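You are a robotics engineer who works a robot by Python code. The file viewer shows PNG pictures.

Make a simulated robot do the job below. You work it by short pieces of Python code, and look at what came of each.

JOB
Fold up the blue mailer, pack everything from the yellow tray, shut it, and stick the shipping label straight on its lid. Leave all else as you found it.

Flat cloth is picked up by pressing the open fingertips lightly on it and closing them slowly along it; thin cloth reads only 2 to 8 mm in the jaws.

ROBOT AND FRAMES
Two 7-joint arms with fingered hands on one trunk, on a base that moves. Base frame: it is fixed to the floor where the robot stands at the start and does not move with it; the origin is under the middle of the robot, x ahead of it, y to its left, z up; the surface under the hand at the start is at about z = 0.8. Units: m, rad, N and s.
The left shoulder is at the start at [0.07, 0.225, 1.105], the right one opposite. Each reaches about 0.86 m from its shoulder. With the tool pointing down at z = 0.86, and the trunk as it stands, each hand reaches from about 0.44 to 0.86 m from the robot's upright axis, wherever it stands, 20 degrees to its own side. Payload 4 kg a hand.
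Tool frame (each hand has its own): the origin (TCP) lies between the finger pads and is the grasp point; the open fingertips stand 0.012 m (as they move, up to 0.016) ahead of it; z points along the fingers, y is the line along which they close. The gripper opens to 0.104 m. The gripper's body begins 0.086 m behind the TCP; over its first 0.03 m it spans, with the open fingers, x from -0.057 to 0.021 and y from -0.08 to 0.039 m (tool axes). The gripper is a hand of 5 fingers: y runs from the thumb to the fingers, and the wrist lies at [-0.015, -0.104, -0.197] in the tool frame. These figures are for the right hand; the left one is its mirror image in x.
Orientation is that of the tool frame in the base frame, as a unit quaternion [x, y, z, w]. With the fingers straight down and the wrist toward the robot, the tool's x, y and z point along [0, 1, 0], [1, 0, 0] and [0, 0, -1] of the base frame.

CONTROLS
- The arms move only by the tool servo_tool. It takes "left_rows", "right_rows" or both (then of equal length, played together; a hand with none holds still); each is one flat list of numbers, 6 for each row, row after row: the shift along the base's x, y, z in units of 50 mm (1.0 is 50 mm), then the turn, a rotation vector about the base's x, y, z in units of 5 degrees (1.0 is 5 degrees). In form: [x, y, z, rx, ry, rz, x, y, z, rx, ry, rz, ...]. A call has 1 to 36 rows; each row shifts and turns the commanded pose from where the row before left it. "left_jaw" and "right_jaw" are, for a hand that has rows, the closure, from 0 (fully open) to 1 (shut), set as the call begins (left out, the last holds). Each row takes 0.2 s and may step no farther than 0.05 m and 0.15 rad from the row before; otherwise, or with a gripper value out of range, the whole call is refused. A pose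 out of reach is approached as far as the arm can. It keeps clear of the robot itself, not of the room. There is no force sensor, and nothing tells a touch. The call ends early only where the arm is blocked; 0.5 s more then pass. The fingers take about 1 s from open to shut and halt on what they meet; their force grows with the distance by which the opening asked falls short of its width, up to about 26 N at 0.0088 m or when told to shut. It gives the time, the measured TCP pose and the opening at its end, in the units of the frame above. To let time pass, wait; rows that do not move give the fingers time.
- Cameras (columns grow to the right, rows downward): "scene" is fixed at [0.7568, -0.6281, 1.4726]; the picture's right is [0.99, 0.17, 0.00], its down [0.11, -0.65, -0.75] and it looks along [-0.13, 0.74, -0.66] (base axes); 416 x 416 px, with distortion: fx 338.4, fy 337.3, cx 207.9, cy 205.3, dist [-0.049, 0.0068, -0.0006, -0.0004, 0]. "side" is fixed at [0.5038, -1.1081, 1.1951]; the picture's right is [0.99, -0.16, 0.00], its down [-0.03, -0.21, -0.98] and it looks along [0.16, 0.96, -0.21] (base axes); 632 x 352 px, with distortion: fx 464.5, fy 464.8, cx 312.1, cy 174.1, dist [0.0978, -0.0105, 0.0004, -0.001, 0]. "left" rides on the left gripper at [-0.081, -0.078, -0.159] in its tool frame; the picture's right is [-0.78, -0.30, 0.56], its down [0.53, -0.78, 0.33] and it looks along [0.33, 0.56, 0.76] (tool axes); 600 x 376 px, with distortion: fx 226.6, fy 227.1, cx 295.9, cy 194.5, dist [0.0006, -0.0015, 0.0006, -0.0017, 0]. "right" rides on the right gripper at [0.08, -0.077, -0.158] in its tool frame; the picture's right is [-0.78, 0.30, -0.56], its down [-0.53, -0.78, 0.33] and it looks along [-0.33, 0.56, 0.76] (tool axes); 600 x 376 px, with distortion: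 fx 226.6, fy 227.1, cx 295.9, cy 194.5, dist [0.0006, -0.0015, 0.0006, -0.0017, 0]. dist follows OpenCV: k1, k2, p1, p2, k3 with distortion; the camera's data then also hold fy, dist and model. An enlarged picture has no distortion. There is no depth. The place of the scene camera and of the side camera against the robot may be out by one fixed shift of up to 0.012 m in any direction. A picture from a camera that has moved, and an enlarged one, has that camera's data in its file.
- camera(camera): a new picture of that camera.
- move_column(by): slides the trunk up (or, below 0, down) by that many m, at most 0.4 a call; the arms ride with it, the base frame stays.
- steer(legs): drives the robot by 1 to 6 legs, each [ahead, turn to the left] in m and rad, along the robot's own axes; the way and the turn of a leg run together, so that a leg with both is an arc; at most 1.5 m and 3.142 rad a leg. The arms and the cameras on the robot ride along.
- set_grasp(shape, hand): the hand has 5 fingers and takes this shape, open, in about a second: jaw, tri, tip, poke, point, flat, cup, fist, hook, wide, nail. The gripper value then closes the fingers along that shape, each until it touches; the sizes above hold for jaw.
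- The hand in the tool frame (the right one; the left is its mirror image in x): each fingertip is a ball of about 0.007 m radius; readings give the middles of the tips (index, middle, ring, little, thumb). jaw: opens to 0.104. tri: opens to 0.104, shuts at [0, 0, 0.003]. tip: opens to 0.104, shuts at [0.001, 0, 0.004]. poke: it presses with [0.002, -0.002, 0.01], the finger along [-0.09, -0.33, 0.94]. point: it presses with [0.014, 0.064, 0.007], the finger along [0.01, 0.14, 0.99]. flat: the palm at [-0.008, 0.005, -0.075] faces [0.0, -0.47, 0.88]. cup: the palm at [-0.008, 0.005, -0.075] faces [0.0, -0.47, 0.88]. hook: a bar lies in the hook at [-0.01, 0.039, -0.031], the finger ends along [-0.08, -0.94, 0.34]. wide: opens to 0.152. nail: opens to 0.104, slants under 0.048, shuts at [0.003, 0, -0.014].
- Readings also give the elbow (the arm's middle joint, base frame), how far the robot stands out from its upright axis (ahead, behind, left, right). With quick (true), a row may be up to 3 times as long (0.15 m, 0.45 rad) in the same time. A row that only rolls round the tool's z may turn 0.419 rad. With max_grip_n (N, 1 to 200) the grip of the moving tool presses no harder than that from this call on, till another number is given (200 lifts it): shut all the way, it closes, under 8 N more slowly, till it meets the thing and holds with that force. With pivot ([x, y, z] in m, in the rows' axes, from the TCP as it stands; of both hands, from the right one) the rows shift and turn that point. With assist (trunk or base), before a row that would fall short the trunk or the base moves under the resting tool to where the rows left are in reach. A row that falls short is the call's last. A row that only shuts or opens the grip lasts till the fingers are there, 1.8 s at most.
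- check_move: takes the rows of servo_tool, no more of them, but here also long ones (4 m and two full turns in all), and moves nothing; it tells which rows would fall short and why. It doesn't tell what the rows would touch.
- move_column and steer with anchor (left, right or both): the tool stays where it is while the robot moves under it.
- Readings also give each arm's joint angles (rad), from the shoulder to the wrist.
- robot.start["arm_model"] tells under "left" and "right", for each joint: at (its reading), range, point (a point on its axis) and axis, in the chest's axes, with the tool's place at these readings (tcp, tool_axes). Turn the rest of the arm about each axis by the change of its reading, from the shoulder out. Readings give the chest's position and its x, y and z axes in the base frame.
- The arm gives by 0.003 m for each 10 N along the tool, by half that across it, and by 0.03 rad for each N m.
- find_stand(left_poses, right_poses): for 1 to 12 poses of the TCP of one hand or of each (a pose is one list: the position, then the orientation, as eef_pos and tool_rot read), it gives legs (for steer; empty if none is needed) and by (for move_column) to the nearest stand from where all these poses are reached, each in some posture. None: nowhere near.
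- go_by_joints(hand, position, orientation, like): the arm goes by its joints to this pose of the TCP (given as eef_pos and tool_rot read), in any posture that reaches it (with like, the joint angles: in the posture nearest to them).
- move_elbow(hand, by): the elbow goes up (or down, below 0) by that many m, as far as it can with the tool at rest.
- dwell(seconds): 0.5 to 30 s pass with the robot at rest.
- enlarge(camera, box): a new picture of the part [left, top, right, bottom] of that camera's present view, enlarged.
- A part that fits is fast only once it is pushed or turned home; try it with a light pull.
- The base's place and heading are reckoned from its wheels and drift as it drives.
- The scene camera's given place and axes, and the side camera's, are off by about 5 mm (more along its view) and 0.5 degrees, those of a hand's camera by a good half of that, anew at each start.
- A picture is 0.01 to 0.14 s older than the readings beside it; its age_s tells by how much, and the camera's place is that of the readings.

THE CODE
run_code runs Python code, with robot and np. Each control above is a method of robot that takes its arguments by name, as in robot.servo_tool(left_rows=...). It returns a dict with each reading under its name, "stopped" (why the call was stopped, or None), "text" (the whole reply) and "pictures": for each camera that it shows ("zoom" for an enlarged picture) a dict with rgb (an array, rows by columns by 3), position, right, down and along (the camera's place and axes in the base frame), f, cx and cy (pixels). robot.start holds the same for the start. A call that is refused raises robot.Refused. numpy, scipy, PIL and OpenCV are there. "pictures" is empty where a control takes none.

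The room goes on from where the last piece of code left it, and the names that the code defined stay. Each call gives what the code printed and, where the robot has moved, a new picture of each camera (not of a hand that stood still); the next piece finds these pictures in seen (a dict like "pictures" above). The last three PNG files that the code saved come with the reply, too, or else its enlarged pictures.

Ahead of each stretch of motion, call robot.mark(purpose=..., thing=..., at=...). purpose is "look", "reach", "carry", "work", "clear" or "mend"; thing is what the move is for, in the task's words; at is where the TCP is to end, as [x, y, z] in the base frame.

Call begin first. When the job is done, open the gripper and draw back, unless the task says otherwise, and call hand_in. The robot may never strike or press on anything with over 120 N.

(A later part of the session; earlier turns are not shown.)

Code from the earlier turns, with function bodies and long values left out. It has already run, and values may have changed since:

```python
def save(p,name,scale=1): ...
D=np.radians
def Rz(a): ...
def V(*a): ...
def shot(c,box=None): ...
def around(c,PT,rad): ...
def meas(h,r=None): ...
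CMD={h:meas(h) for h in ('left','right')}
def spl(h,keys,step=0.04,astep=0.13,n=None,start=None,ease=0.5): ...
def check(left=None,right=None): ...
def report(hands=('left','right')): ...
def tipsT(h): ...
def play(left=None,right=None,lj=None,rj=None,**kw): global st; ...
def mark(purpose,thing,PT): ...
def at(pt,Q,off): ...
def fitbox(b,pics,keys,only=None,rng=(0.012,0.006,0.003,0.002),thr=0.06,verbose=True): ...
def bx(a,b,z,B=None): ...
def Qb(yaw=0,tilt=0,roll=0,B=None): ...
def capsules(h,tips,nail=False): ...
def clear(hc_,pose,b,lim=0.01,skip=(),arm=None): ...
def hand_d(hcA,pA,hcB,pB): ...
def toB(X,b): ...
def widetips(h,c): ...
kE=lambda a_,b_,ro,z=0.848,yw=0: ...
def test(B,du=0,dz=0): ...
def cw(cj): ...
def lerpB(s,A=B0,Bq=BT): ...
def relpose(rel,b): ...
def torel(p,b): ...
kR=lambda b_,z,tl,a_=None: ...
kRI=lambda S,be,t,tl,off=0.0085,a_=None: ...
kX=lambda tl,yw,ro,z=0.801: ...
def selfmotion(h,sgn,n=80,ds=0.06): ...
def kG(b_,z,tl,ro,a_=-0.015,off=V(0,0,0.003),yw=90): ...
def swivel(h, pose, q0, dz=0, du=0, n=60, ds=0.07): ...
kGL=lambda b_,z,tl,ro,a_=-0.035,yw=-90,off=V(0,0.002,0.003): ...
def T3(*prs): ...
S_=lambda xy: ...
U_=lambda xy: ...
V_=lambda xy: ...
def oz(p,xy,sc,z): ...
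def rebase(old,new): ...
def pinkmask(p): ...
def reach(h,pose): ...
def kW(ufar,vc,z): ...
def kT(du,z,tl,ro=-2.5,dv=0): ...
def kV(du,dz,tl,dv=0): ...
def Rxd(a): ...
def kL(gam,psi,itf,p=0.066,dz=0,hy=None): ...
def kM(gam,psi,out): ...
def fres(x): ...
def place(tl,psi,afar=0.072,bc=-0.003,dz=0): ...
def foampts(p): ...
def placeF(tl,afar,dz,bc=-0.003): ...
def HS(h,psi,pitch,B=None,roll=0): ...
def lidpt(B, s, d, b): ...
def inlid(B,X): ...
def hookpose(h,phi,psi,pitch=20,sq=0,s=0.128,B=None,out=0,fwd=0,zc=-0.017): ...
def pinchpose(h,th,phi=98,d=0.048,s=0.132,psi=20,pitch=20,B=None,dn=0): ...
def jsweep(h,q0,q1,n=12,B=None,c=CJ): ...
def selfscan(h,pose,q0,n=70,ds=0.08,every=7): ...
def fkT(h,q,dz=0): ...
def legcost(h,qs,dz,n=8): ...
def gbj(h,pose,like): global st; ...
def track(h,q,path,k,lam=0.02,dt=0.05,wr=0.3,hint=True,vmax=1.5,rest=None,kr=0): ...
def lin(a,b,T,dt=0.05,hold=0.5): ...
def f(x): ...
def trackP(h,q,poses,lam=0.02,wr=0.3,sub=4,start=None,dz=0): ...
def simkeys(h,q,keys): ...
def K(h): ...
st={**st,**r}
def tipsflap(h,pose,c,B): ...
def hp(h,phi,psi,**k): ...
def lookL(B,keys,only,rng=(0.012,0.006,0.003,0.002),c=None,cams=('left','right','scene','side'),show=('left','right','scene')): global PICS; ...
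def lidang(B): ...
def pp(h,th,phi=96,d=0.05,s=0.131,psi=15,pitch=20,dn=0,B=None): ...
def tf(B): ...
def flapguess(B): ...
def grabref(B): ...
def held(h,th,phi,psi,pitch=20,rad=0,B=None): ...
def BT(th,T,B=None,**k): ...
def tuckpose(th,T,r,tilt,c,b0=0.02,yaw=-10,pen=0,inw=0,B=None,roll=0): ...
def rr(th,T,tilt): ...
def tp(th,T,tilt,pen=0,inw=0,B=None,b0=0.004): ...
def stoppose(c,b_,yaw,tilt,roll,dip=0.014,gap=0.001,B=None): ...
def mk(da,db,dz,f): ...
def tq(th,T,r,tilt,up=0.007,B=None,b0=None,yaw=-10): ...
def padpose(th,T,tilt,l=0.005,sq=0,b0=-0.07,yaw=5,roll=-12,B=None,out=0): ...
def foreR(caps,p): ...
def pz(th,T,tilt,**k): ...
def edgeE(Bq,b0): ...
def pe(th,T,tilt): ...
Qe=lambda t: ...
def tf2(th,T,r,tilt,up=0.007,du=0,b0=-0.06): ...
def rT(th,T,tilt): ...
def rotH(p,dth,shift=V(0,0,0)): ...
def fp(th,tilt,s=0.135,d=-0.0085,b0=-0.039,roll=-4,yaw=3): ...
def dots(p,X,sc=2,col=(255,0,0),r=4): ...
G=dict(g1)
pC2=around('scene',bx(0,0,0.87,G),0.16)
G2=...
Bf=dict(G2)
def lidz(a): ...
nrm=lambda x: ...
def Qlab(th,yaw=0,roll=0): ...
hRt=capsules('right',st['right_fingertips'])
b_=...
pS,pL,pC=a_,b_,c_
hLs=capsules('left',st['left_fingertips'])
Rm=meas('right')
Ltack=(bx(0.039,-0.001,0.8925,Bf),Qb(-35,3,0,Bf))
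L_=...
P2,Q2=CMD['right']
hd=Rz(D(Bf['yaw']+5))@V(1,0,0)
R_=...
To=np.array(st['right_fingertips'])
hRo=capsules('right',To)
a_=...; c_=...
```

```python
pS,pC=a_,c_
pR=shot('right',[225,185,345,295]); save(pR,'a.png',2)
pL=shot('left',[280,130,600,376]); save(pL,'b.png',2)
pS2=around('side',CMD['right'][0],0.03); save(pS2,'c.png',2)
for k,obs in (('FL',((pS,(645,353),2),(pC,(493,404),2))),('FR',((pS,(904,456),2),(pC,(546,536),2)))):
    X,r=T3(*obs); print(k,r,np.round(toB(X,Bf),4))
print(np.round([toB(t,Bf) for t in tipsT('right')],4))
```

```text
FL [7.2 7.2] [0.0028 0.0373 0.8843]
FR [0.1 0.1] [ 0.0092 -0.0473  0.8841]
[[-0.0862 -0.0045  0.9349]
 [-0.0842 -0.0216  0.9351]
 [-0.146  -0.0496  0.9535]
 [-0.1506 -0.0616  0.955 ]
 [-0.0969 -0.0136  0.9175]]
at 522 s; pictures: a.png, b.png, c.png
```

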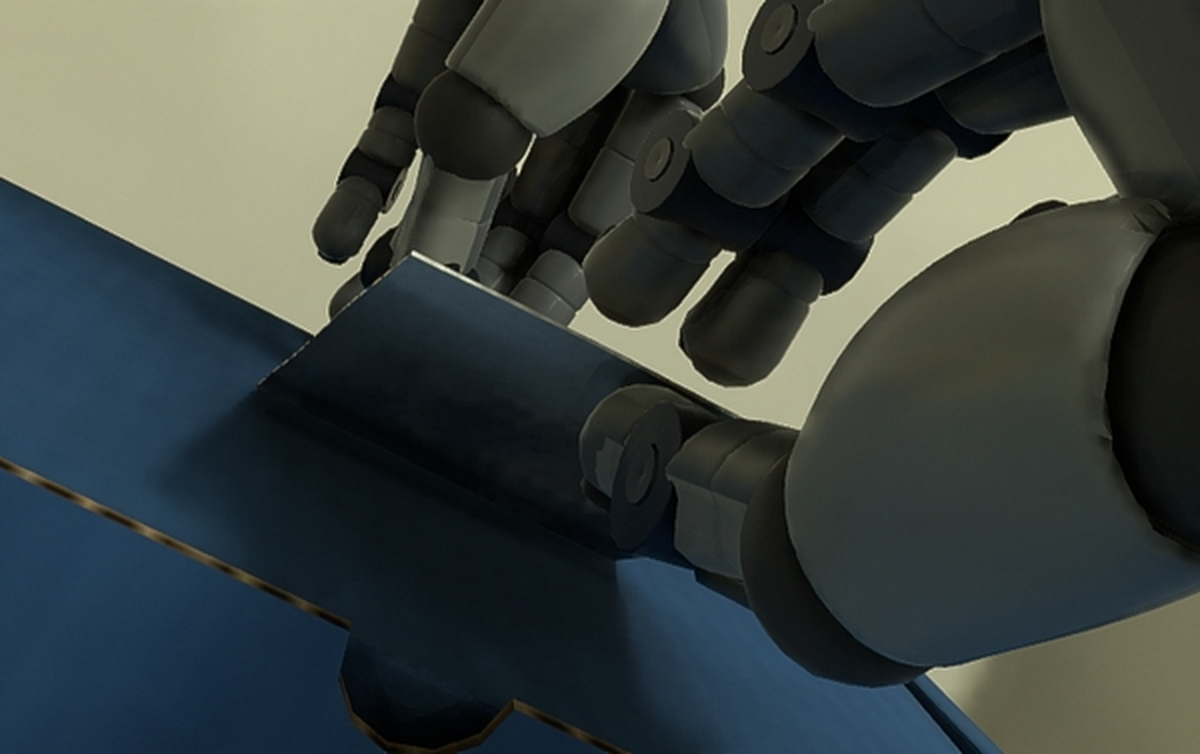

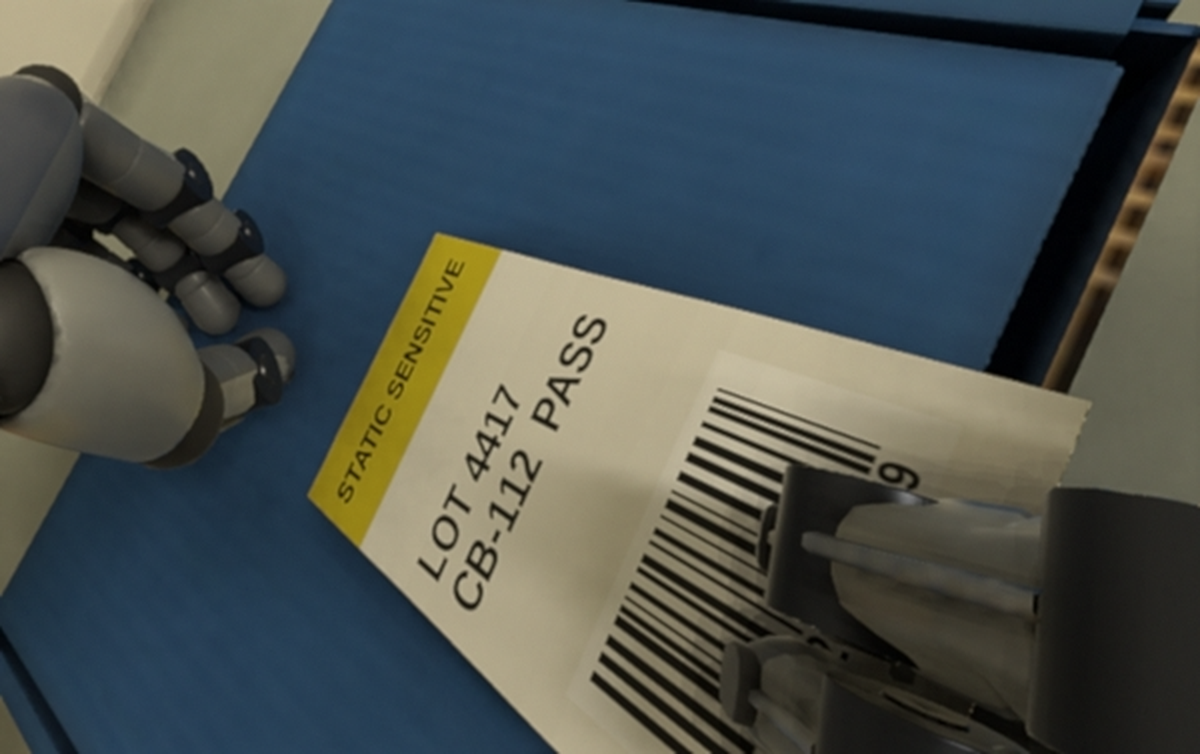

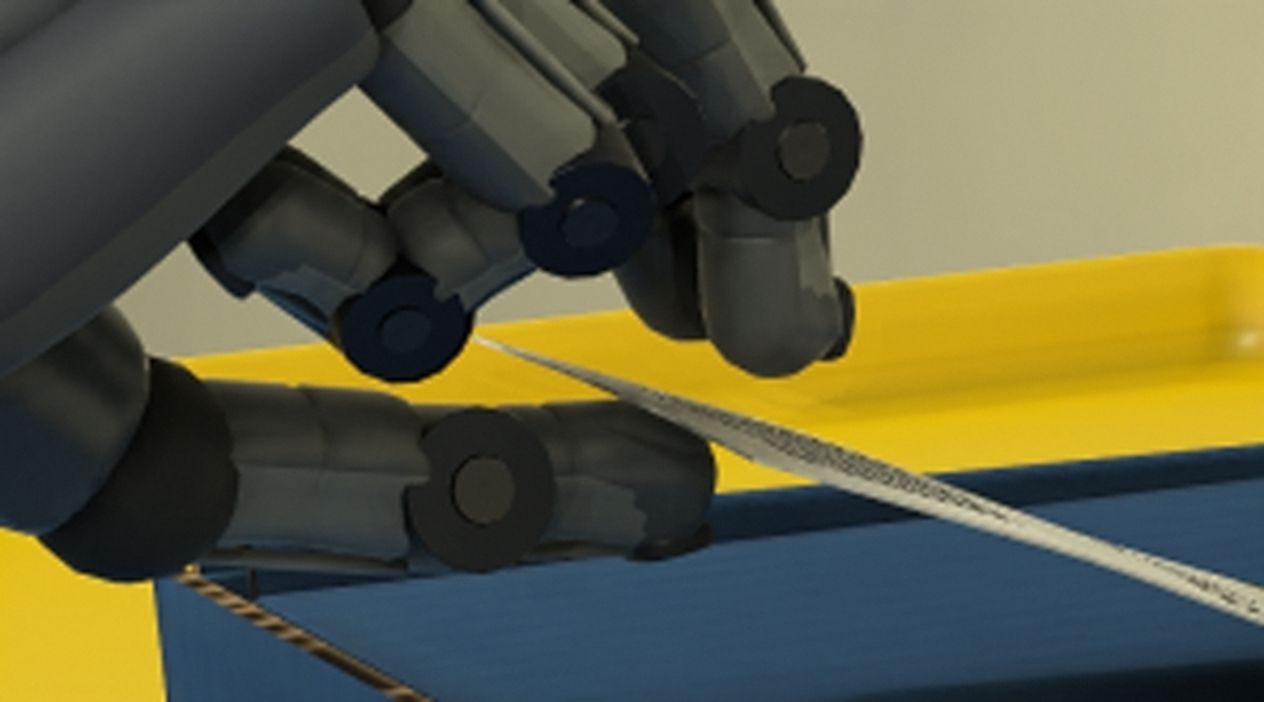

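```python
for k,obs in (('FL',((pL,(307,495),2),(pC,(493,404),2))),('FR',((pL,(438,233),2),(pC,(546,536),2),(pS,(904,456),2))),('NR',((pL,(1090,402),2),(pC,(178,436),2))),('NL',((pR,(413,252),2),(pC,(153,307),2),(pS,(162,201),2)))):
    X,r=T3(*obs); Pm2,Qm2=meas('right'); print(k,r,np.round(toB(X,Bf),4),'tool',np.round(Qm2.T@(X-Pm2),4))
G3=fitbox(dict(G2),[shot('left'),around('scene',bx(0,0,0.87,G),0.16),around('side',bx(0,0,0.86,G),0.12)],['u','v','yaw','L','F'],only=['L','F','SR','B'],rng=(0.005,0.003,0.002))
print(st['text'][:1500])
```

```text
FL [0.9 0.9] [0.0064 0.028  0.8841] tool [0.0208 0.0086 0.1139]
FR [0.9 0.7 0.3] [ 0.0085 -0.0481  0.8842] tool [-0.0544  0.0077  0.1022]
NR [0.8 0.8] [-0.0971 -0.0513  0.9254] tool [-0.0372 -0.0065 -0.009 ]
NL [1.7 2.3 2.2] [-0.0971  0.0231  0.9266] tool [ 0.036  -0.0035  0.0036]
{'u': 0.7574, 'v': 0.1491, 'yaw': -3.8, 'L': 93.3, 'F': 85.5} n 283 med |r| mm 0.39
time_s: 521.6
left_eef_pos: [0.6947, 0.4247, 0.8971]
left_tool_rot: [0.808, 0.589, 0.016, 0.025]
left_finger_gap: 0.0067
left_shape: wide
left_fingertips: [[-0.0065, 0.0092, 0.0042], [0.0104, 0.011, 0.0035], [0.0281, 0.0118, -0.0001], [0.0426, 0.0136, -0.0122], [-0.0006, -0.0099, 0.0031]]
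left_joint angles: [1.086, 0.436, -1.15, 0.979, 1.304, -0.803, -0.309]
left_elbow: [0.2819, 0.4845, 1.1225]
right_eef_pos: [0.5719, 0.3747, 0.9291]
right_tool_rot: [0.463, 0.723, 0.451, 0.246]
right_finger_gap: 0.0089
right_shape: tri
right_fingertips: [[0.0076, 0.0083, 0.0042], [-0.0096, 0.009, 0.0027], [-0.0256, -0.005, -0.0643], [-0.0365, -0.0062, -0.071], [-0.0007, -0.0123, 0.0015]]
right_joint angles: [0.663, -0.054, -1.504, 1.234, -1.11, -1.304, 1.868]
right_elbow: [0.411, -0.0375, 1.0003]
right joints allow a turn about the tool's z of: [0.349, -2.443]
trunk travel left (down, up): [-0.754, 0.186]
robot x, y, heading: [0.0916, 0.0345, 0.377]
stands out: [0.767, 0.27, 0.425, 0.308]
chest position: [0.0891, 0.033, 1.2588]
chest axes: [[0.9291, 0.3697, 0.0008], [-0.3697, 0.9291, 0.0002], [-0.0007, -0.0005, 1.0]]
at 522 s; pictures: 1934_zoom.png, 1936_zoom.png
```

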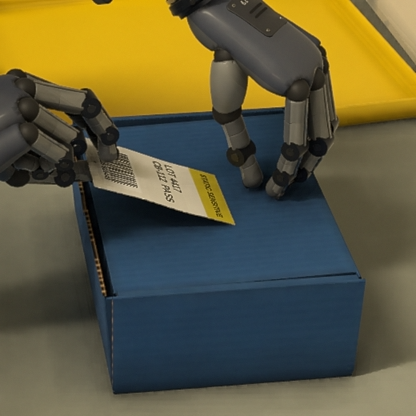

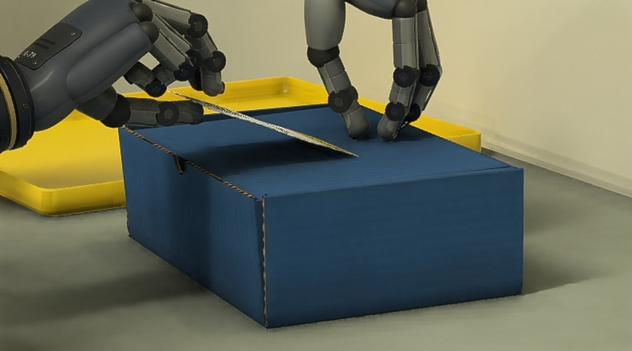

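```python
print('box corner now',np.round(toB(oz(pC,(222,728),2,0.8856),Bf),4),'before',np.round(toB(oz(pC2,(232,592),2,0.8856),Bf),4))
P3,Q3=CMD['right']; ea_=Rz(D(Bf['yaw']))@V(1,0,0); eb2=Rz(D(Bf['yaw']))@V(0,1,0)
tgt=P3+0.023*ea_+0.003*eb2
R_=spl('right',[(tgt,Q3)],n=5)
if check(right=R_):
    mark('mend','shipping label',tgt); play(right=R_); report(['right'])
    c0=bx(-0.02,0,0.895,Bf)
    pS=around('side',c0,0.06); save(pS,'a.png',2)
    pC=around('scene',c0,0.12); save(pC,'b.png',2)
    pL=shot('left',[280,130,600,376]); save(pL,'c.png',2)
```

```text
box corner now [-0.0945 -0.1359  0.8856] before [-0.0914 -0.1339  0.8856]
check(5 rows): every row is in reach
t 523.2 stopped None chest z 1.2592
  right T [0.6894 0.146  0.9292] err mm [0.6 1.4 0.1] rot deg [ 0.3 -0.8  0.1] gap 0.0089 q [0.689, -0.077, -1.485, 1.157, -1.105, -1.257, 1.904] elb [ 0.38 -0.18  1.  ]
    tips tool [[0.0076, 0.0083, 0.0042], [-0.0096, 0.009, 0.0027], [-0.0256, -0.005, -0.0643], [-0.0365, -0.0062, -0.071], [-0.0007, -0.0123, 0.0015]]
at 524 s; pictures: scene, right, side, a.png, b.png, c.png
```

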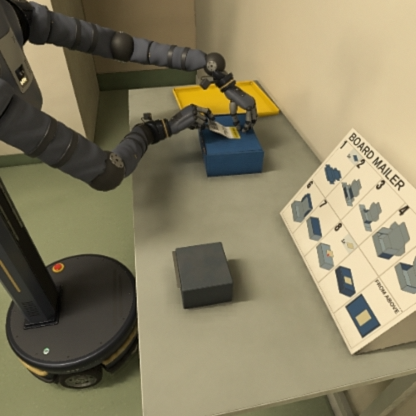

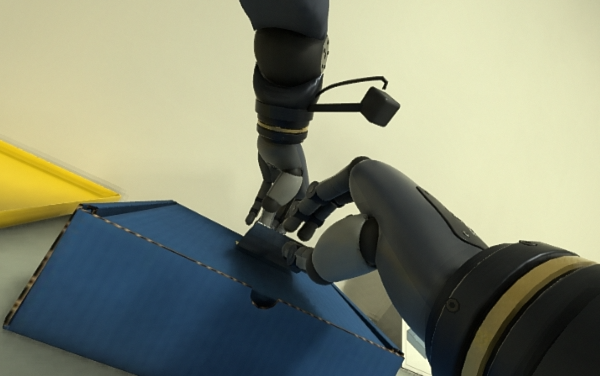

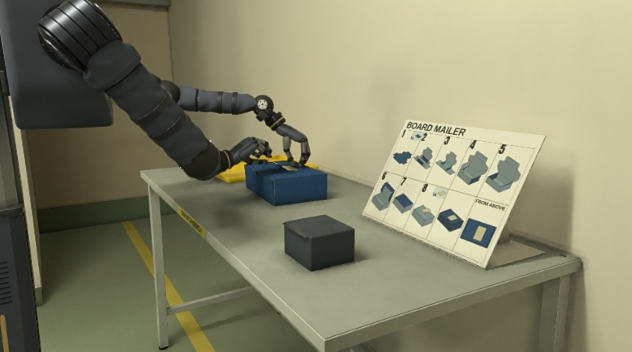

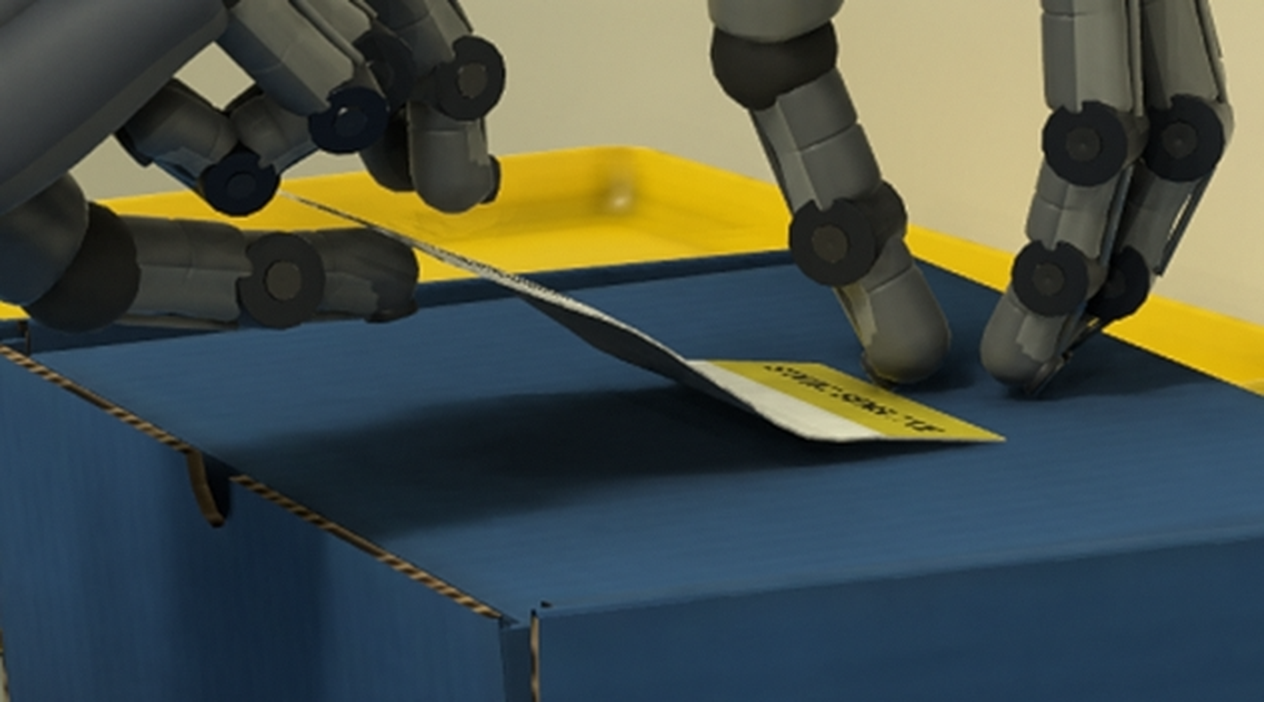

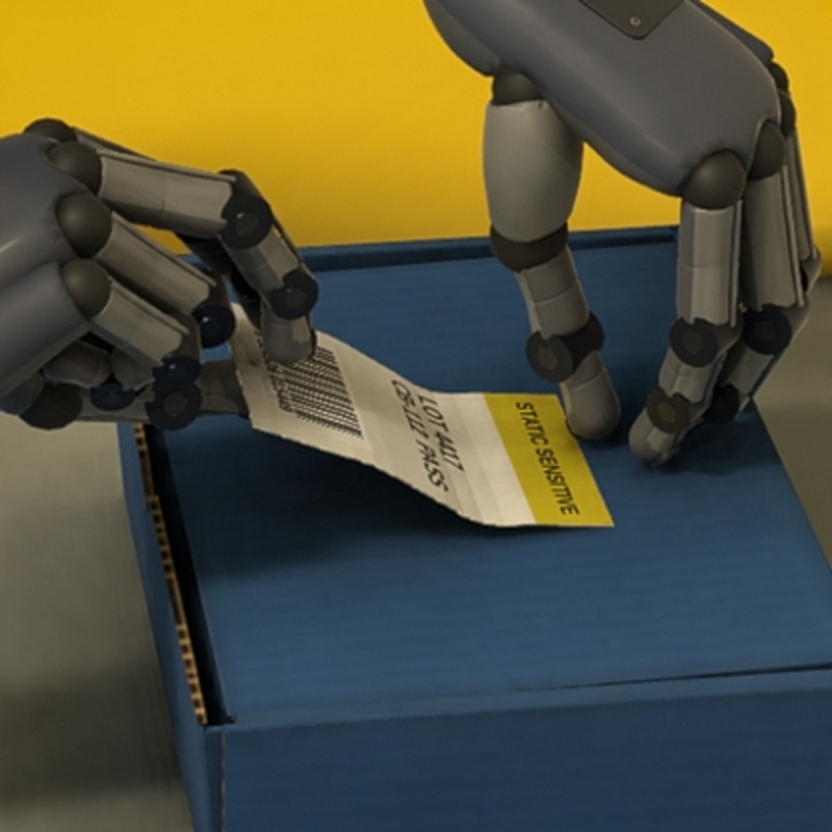

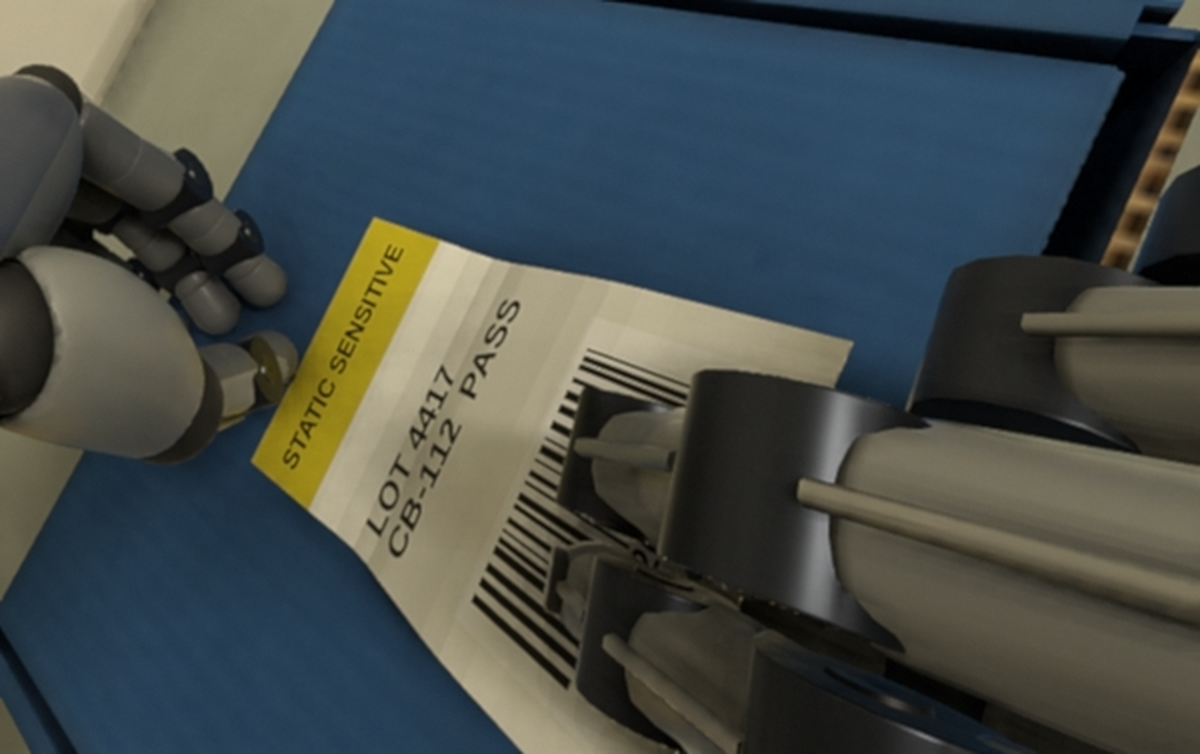

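```python
Bo=dict(Bf); sh=Rz(D(Bf['yaw']))@V(-0.0033,-0.0022,0); Bf['u']+=sh[0]; Bf['v']+=sh[1]
Pm2,Qm2=meas('right'); LP={}
for k,obs in (('FL',((pL,(250,462),2),(pC,(556,395),2),(pS,(821,363),2))),('FR',((pL,(374,217),2),(pC,(613,526),2),(pS,(1005,439),2))),('NR',((pL,(853,341),2),(pC,(251,428),2))),('HR',((pL,(612,280),2),(pC,(368,464),2))),('H2R',((pL,(495,258),2),(pC,(470,521),2),(pS,(805,438),2))),('NL',((pS,(283,192),2),(pC,(226,299),2)))):
    X,r=T3(*obs); LP[k]=X; print(k,r,np.round(toB(X,Bf),4),'tool',np.round(Qm2.T@(X-Pm2),4))
print('lid FR left cam',np.round(toB(oz(pL,(1121,69),2,0.879),Bf),4),' lid BR scene',np.round(toB(oz(pC,(222,728),2,0.8856),Bf),4))
print('thumb',np.round(toB(tipsT('right')[4],Bf),4), 'tcp',np.round(toB(Pm2,Bf),4))
print('left tips',np.round([toB(t,Bf) for t in tipsT('left')],4))
```

```text
FL [1.  0.3 0.8] [0.0298 0.0325 0.8847] tool [0.021  0.0086 0.1127]
FR [0.7 0.4 0.3] [ 0.0318 -0.0437  0.8848] tool [-0.0543  0.0078  0.101 ]
NR [0.3 0.3] [-0.0728 -0.0469  0.9251] tool [-0.0377 -0.0068 -0.0089]
HR [0.5 0.5] [-0.0389 -0.0457  0.9111] tool [-0.0429 -0.0029  0.0272]
H2R [0.3 1.8 1.7] [-0.0078 -0.0452  0.8897] tool [-0.0489 -0.0069  0.0642]
NL [1.1 1.1] [-0.0707  0.0313  0.9241] tool [ 0.0389 -0.0048  0.007 ]
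lid FR left cam [-0.0889 -0.1225  0.879 ]  lid BR scene [-0.0912 -0.1337  0.8856]
thumb [-0.0725 -0.0088  0.9176] tcp [-0.068  -0.0081  0.9292]
left tips [[ 4.750e-02 -1.200e-02  8.946e-01]
 [ 5.870e-02  9.000e-04  8.953e-01]
 [ 6.930e-02  1.500e-02  8.989e-01]
 [ 7.860e-02  2.630e-02  9.110e-01]
 [ 3.470e-02  4.900e-03  8.948e-01]]
at 524 s; pictures: none, as the robot has not moved
```

```python
P4,Q4=CMD['right']; thT=np.array(st['right_fingertips'][4]); th0=P4+Q4@thT
Q5=Rz(D(-1.7))@Q4; R5=at(th0+0.0188*ea_+0.009*eb2+V(0,0,-0.0222),Q5,thT)
mid=at(th0+0.012*ea_+0.007*eb2+V(0,0,-0.004),Rz(D(-1.4))@Q4,thT)
R_=[CMD['right']]*2+spl('right',[mid,R5],n=7)
Lq=CMD['left'][1]
L_=[(CMD['left'][0]+V(0,0,0.010),Lq),(CMD['left'][0]+V(0,0,0.024),Lq),(CMD['left'][0]+V(-0.003,0.001,0.034),Lq),(CMD['left'][0]+V(-0.007,0.002,0.037),Lq)]
hRo=capsules('right',st['right_fingertips']); e5=Pm2-P4
for r in R_[2:]: print(np.round(toB(r[0]+e5,Bf),4),clear(hRo,(r[0]+e5,r[1]),Bf,0.01),hand_d(hLs,L_[-1],hRo,r))
if check(L_,R_):
    mark('mend','shipping label',R5[0]); play(L_,R_); report()
    c0=bx(0.0,0,0.895,Bf)
    pS=around('side',c0,0.06); save(pS,'a.png',2)
    pC=around('scene',c0,0.12); save(pC,'b.png',2)
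    pL=shot('left',[280,100,600,376]); save(pL,'c.png',2)
```

```text
[-0.0639 -0.0056  0.9288] [] th0/mid1 61
[-0.0596 -0.003   0.9274] [] th0/mid1 57
[-0.0561 -0.0012  0.9253] [] th0/mid1 54
[-5.350e-02 -4.000e-04  9.221e-01] [] th0/mid1 53
[-5.120e-02  3.000e-04  9.175e-01] [] th0/mid1 53
[-4.980e-02  6.000e-04  9.121e-01] ['L/th2 10'] th1/mid1 53
[-4.92e-02  8.00e-04  9.07e-01] ['F/th1 8', 'L/th2 5', 'L/th1 5', 'T/th1 7', 'T/th2 9'] th1/mid1 53
check(9 rows): every row is in reach
t 525.9 stopped None chest z 1.259
  left T [0.7919 0.1494 0.9296] err mm [-1.2 -0.5  0.1] rot deg [-0.2 -0.  -0.1] gap 0.0064 q [1.112, 0.497, -1.143, 1.101, 1.276, -0.867, -0.225] elb [0.44 0.37 1.13]
    tips tool [[-0.0065, 0.0092, 0.0042], [0.0104, 0.011, 0.0035], [0.0281, 0.0118, -0.0001], [0.0426, 0.0136, -0.0122], [0.0003, -0.0119, 0.0027]]
  right T [0.709  0.1543 0.906 ] err mm [ 0.7  2.1 -0.9] rot deg [ 0.3 -0.9 -0. ] gap 0.0112 q [0.696, -0.176, -1.482, 0.929, -1.138, -1.229, 2.019] elb [ 0.38 -0.14  1.02]
    tips tool [[0.0076, 0.0083, 0.0042], [-0.0096, 0.009, 0.0027], [-0.0256, -0.005, -0.0643], [-0.0365, -0.0062, -0.071], [-0.0007, -0.0123, 0.0015]]
at 526 s; pictures: scene, right, left, side, a.png, b.png, c.png
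```

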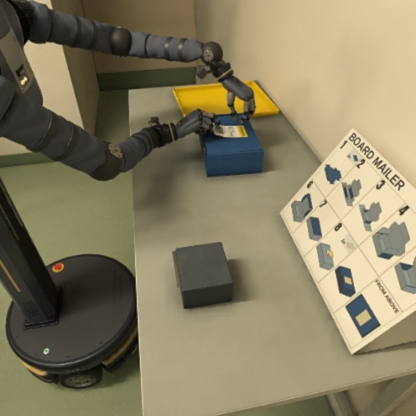

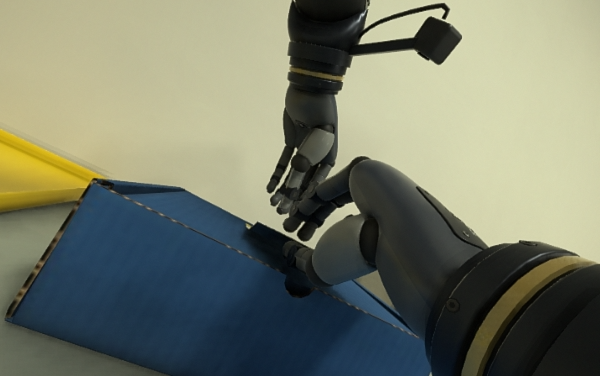

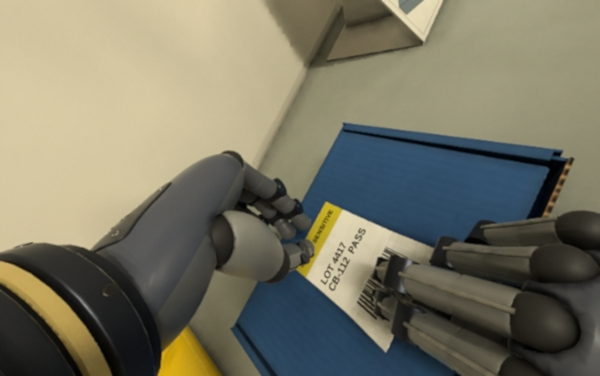

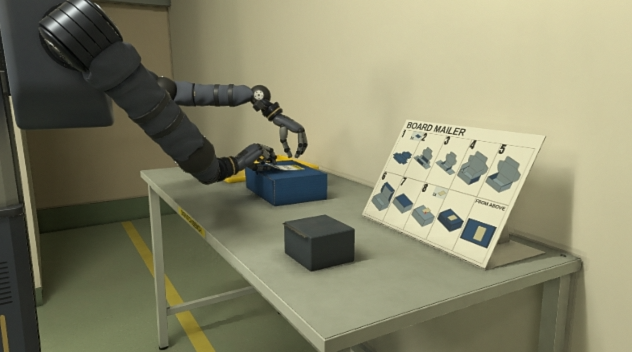

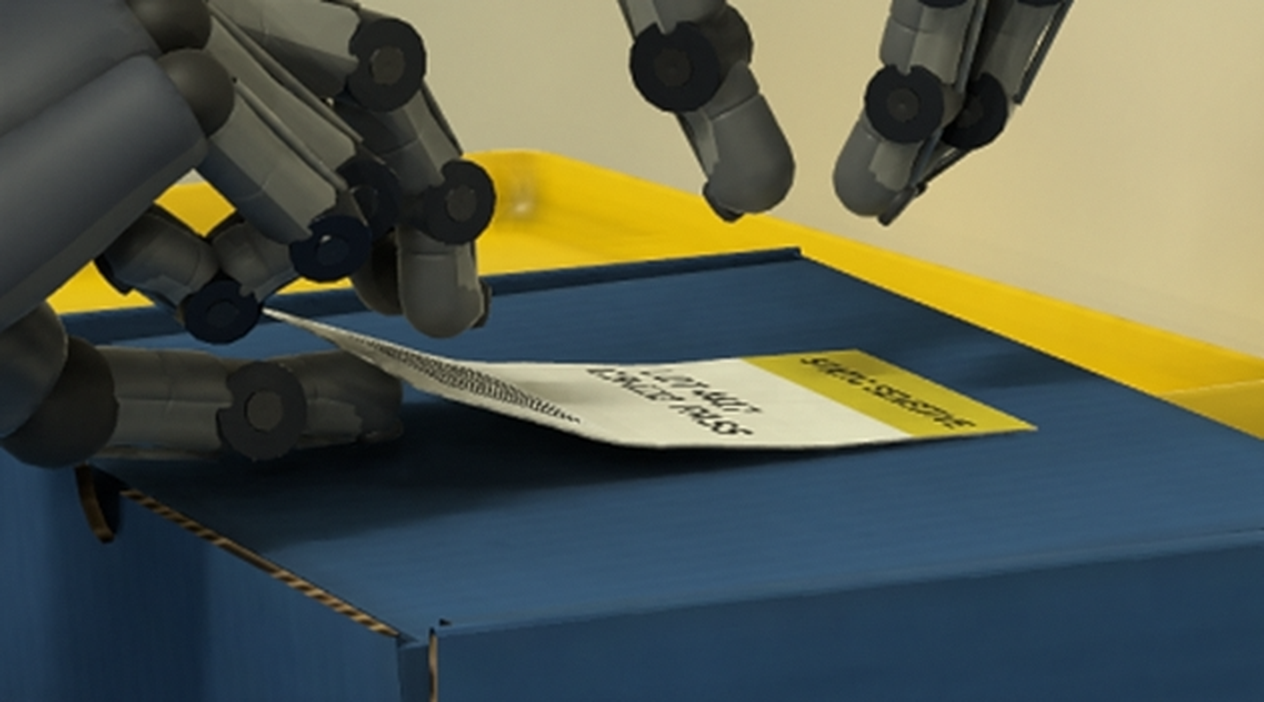

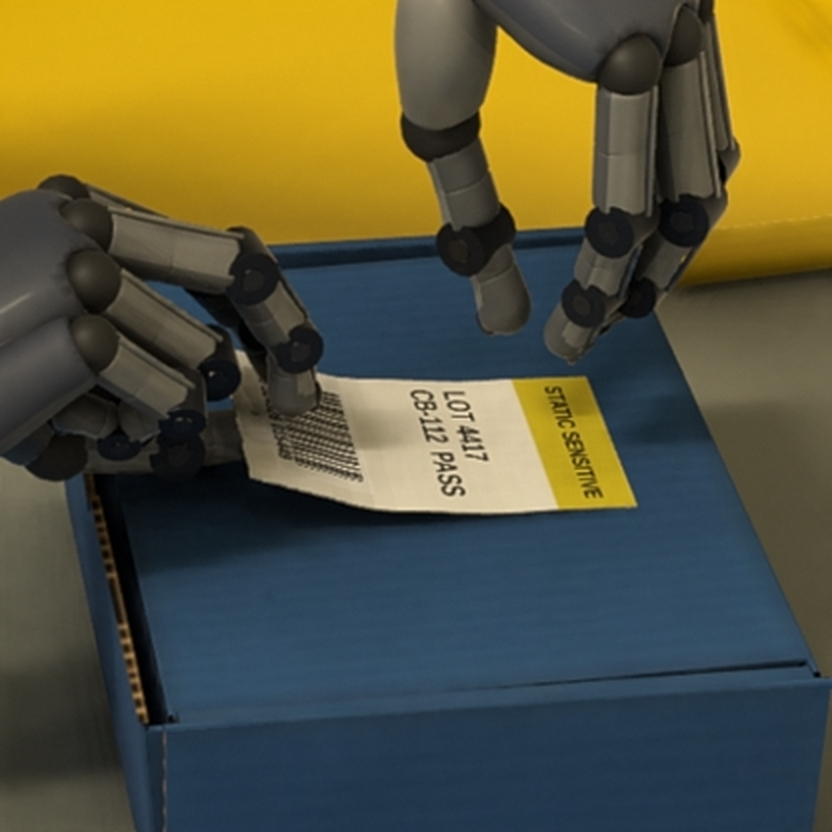

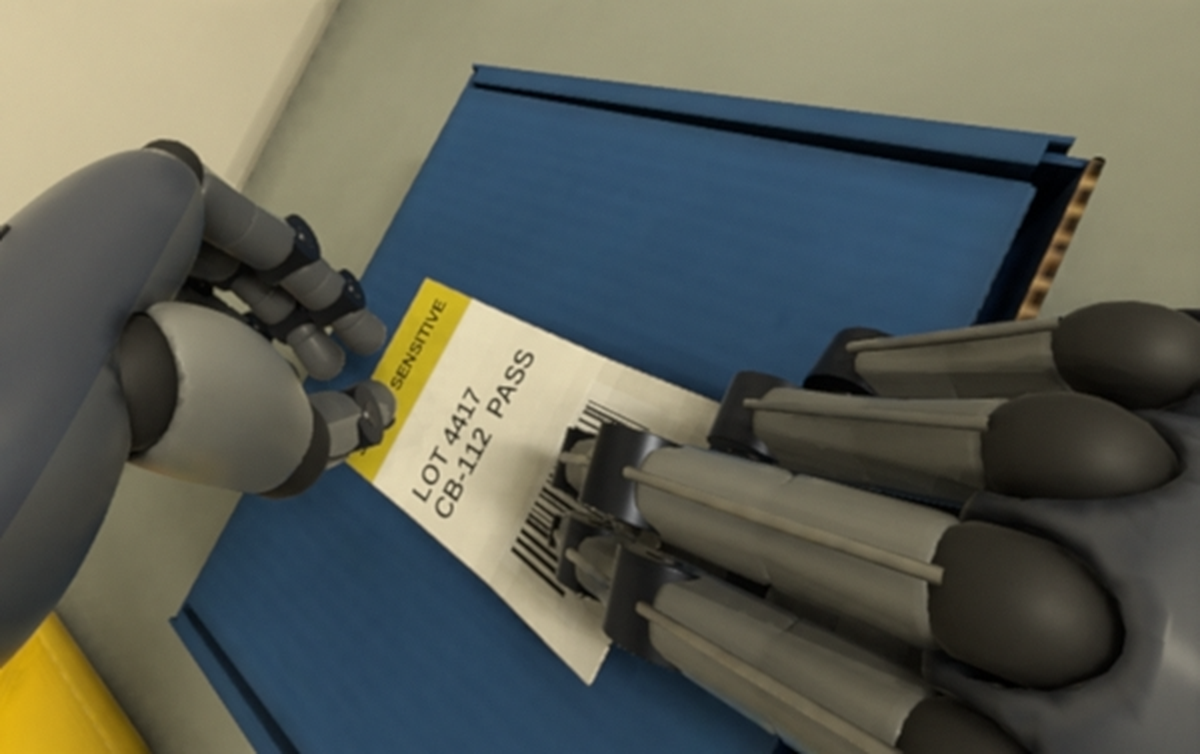

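```python
for k,obs in (('FL',((pC,(586,376),2),(pS,(857,348),2))),('FR',((pL,(427,277),2),(pC,(637,506),2),(pS,(1038,429),2))),('NR',((pC,(251,479),2),(pS,(399,380),2))),('NL',((pS,(264,311),2),(pL,(589,685),2),(pC,(226,350),2))),('HR',((pL,(606,358),2),(pC,(378,510),2),(pS,(603,444),2)))):
    X,r=T3(*obs); print(k,r,np.round(toB(X,Bf),4))
print('left cam',[np.round(toB(oz(pL,xy,2,z),Bf),4) for xy,z in (((427,277),0.885),((375,484),0.885),((471,298),0.885),((472,86),0.885),((186,606),0.885),((1034,184),0.879))])
T_=widetips('left',cw(0.70)); hLp=capsules('left',T_)
for yw in (-35,-20):
    Lpress=(bx(0.021,0.0,0.891,Bf),Qb(yw,0,0,Bf))
    print(yw,np.round([toB(Lpress[0]+Lpress[1]@t,Bf) for t in T_],4),hand_d(hLp,Lpress,hRo,meas('right')),reach('left',Lpress))
```

```text
FL [0.1 0.1] [0.0582 0.0387 0.886 ]
FR [1.4 1.  0.6] [ 0.0567 -0.0379  0.8855]
NR [1.9 1.9] [-0.056  -0.0358  0.9028]
NL [0.4 2.2 2. ] [-0.0534  0.039   0.9018]
HR [0.5 2.1 1.9] [-0.02   -0.0366  0.8897]
left cam [array([ 0.0553, -0.0379,  0.885 ]), array([0.0321, 0.0382, 0.885 ]), array([ 0.0335, -0.0375,  0.885 ]), array([ 0.0824, -0.1221,  0.885 ]), array([0.0823, 0.1248, 0.885 ]), array([-0.0892, -0.1225,  0.879 ])]
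-35 [[ 0.0361 -0.0179  0.8873]
 [ 0.0458 -0.004   0.887 ]
 [ 0.056   0.0088  0.891 ]
 [ 0.065   0.0208  0.9051]
 [ 0.0017  0.0135  0.8883]] th1/idx2 20 every row is in reach
-20 [[ 0.0402 -0.0134  0.8873]
 [ 0.046   0.0026  0.887 ]
 [ 0.0525  0.0176  0.891 ]
 [ 0.0581  0.0315  0.9051]
 [-0.0012  0.0081  0.8883]] th0/mid1 13 every row is in reach
at 526 s; pictures: scene, side
```

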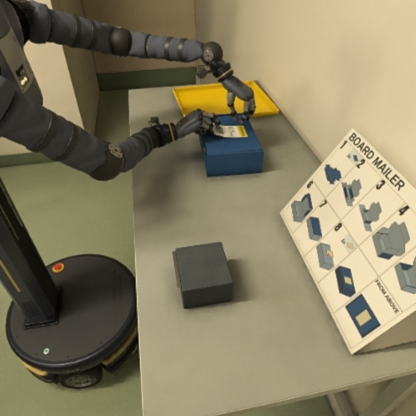

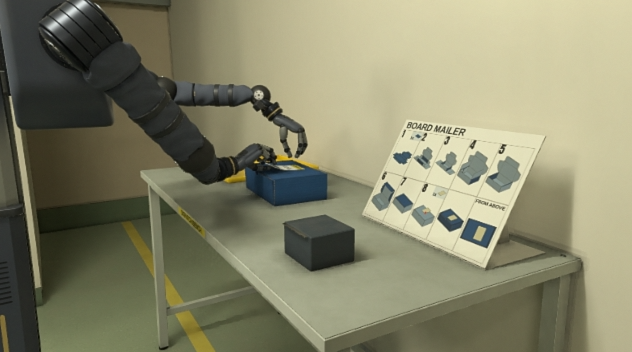

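```python
Lpress=(bx(0.0215,0.001,0.8908,Bf),Qb(-35,4,0,Bf))
L_=spl('left',[(Lpress[0]+V(0,0,0.022),Lpress[1])],n=3)+[(Lpress[0]+V(0,0,z),Lpress[1]) for z in (0.013,0.007,0.003,0,0,0)]
Rm=meas('right')
for l in L_: print(np.round(toB(l[0],Bf),3),hand_d(hLp,l,hRo,Rm))
if check(left=L_):
    mark('work','shipping label',Lpress[0]); play(left=L_,lj=cw(0.70)); report()
    print(np.round([toB(t,Bf) for t in tipsT('left')],4))
    pS=around('side',c0,0.06); save(pS,'a.png',2)
    pC=around('scene',c0,0.12); save(pC,'b.png',2)
    pR=shot('right',[225,185,345,295]); save(pR,'c.png',2)
```

```text
[0.031 0.002 0.924] th1/mid1 36
[0.026 0.002 0.918] th1/idx2 30
[0.022 0.001 0.913] th1/idx2 24
[0.022 0.001 0.904] th1/idx2 21
[0.022 0.001 0.898] th1/idx2 20
[0.022 0.001 0.894] th1/idx2 19
[0.022 0.001 0.891] th1/idx2 19
[0.022 0.001 0.891] th1/idx2 19
[0.022 0.001 0.891] th1/idx2 19
check(9 rows): every row is in reach
t 527.9 stopped None chest z 1.2585
  left T [0.7806 0.1489 0.8986] err mm [ 1.2 -0.2  7.8] rot deg [ 0.2 -0.1  0.1] gap 0.0299 q [1.045, 0.511, -1.147, 1.129, 1.236, -0.798, -0.213] elb [0.42 0.37 1.12]
    tips tool [[-0.0064, 0.0221, 0.0036], [0.0113, 0.0233, 0.0035], [0.0285, 0.0224, 0.0002], [0.0428, 0.0251, -0.0128], [0.0002, -0.0239, 0.0037]]
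  right T [0.7089 0.1529 0.9062] err mm [ 0.7  0.7 -0.7] rot deg [ 0.1 -0.9 -0.2] gap 0.0106 q [0.696, -0.178, -1.48, 0.925, -1.138, -1.23, 2.019] elb [ 0.38 -0.14  1.02]
    tips tool [[0.0076, 0.0083, 0.0042], [-0.0096, 0.009, 0.0027], [-0.0256, -0.005, -0.0643], [-0.0365, -0.0062, -0.071], [-0.0004, -0.0125, 0.0021]]
[[ 0.0374 -0.0171  0.8965]
 [ 0.0485 -0.0032  0.8968]
 [ 0.0574  0.0115  0.9001]
 [ 0.067   0.0222  0.9133]
 [ 0.0035  0.0146  0.8932]]
at 528 s; pictures: scene, left, side, a.png, b.png, c.png
```

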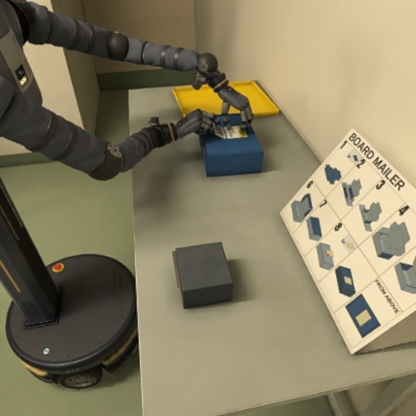

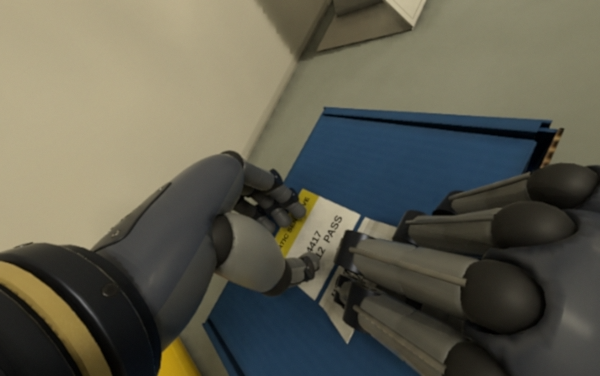

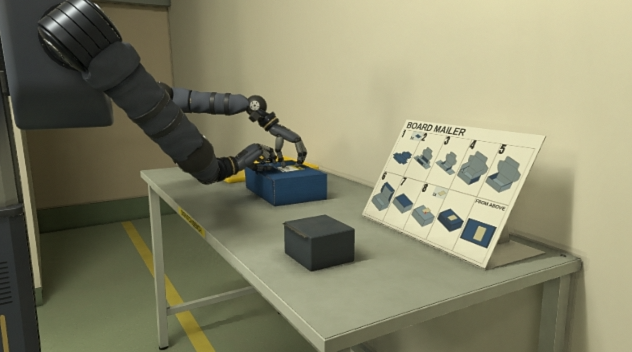

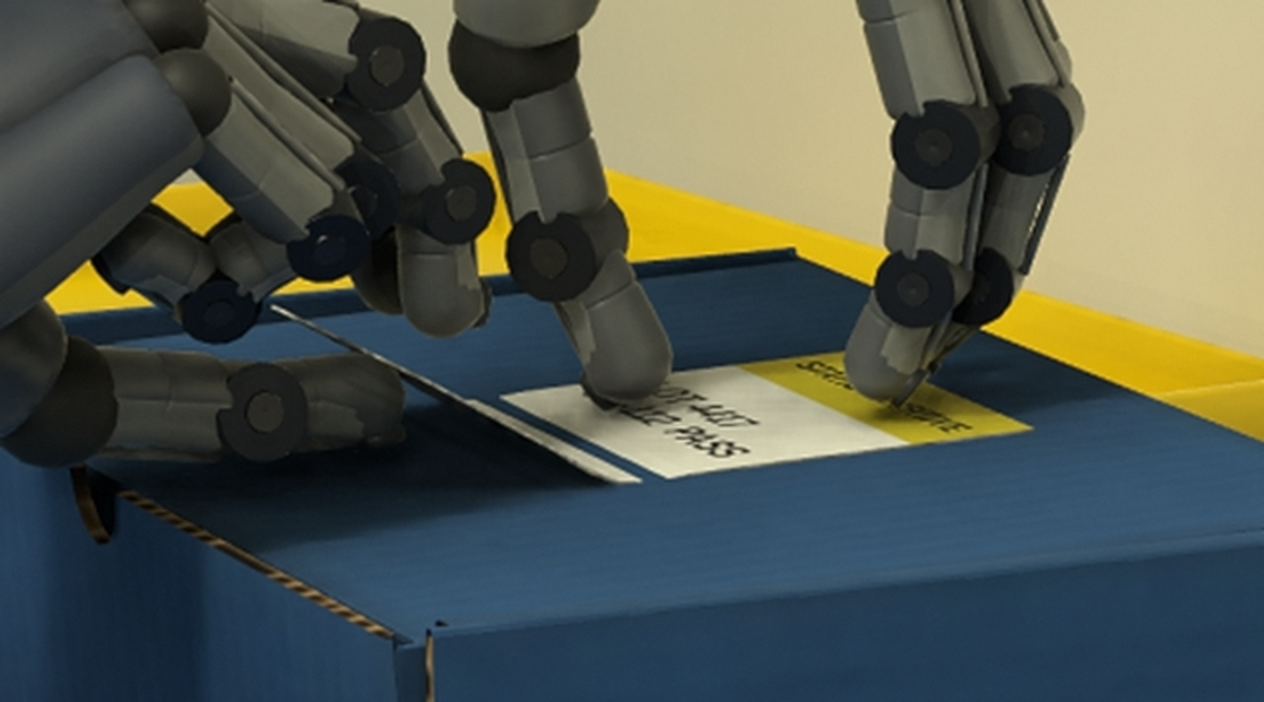

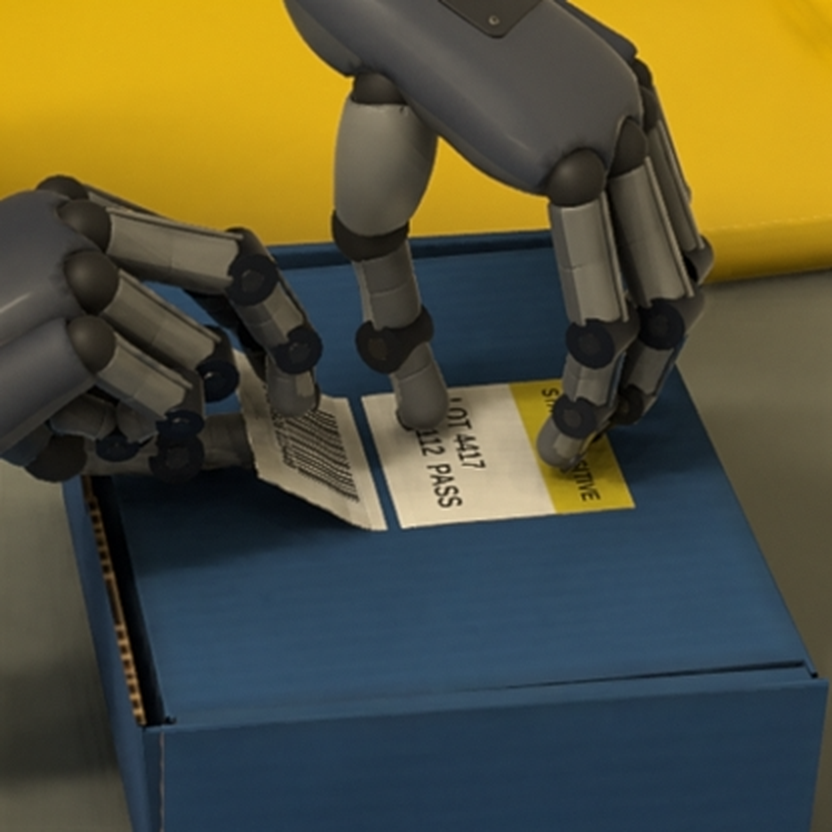

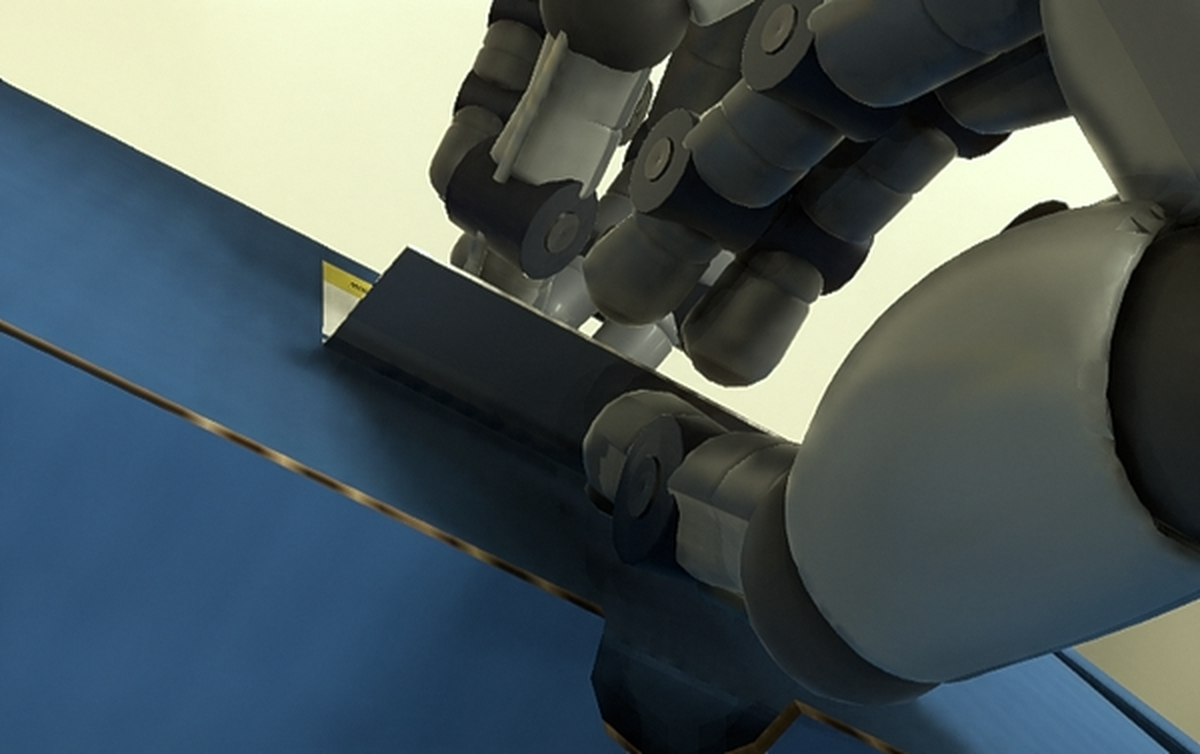

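```python
P6,Q6=CMD['right']
R_=[(P6-s*ea_+V(0,0,z),Q6) for s,z in ((0.002,0),(0.005,0.0005),(0.009,0.0015))]
if check(right=R_):
    mark('clear','shipping label',R_[-1][0]); play(right=R_); report()
    pS=around('side',c0,0.06); save(pS,'a.png',2)
    pC=around('scene',c0,0.12); save(pC,'b.png',2)
    pR=shot('right',[225,185,345,295]); save(pR,'c.png',2)
```

```text
check(3 rows): every row is in reach
t 529.0 stopped None chest z 1.2587
  left T [0.7802 0.15   0.898 ] err mm [0.8 0.9 7.2] rot deg [ 0.3 -0.1  0.1] gap 0.0303 q [1.045, 0.51, -1.147, 1.129, 1.237, -0.799, -0.213] elb [0.42 0.37 1.12]
    tips tool [[-0.0064, 0.0221, 0.0036], [0.0113, 0.0233, 0.0035], [0.0285, 0.0224, 0.0002], [0.0428, 0.0251, -0.0128], [0.0002, -0.0239, 0.0037]]
  right T [0.7024 0.1534 0.9065] err mm [ 3.2  0.6 -1.9] rot deg [ 0.1 -0.8 -0.2] gap 0.0081 q [0.684, -0.166, -1.48, 0.962, -1.14, -1.246, 1.997] elb [ 0.37 -0.15  1.01]
    tips tool [[0.0076, 0.0083, 0.0042], [-0.0096, 0.009, 0.0027], [-0.0256, -0.005, -0.0643], [-0.0365, -0.0062, -0.071], [-0.001, -0.0117, 0.0033]]
at 529 s; pictures: scene, right, side, a.png, b.png, c.png
```

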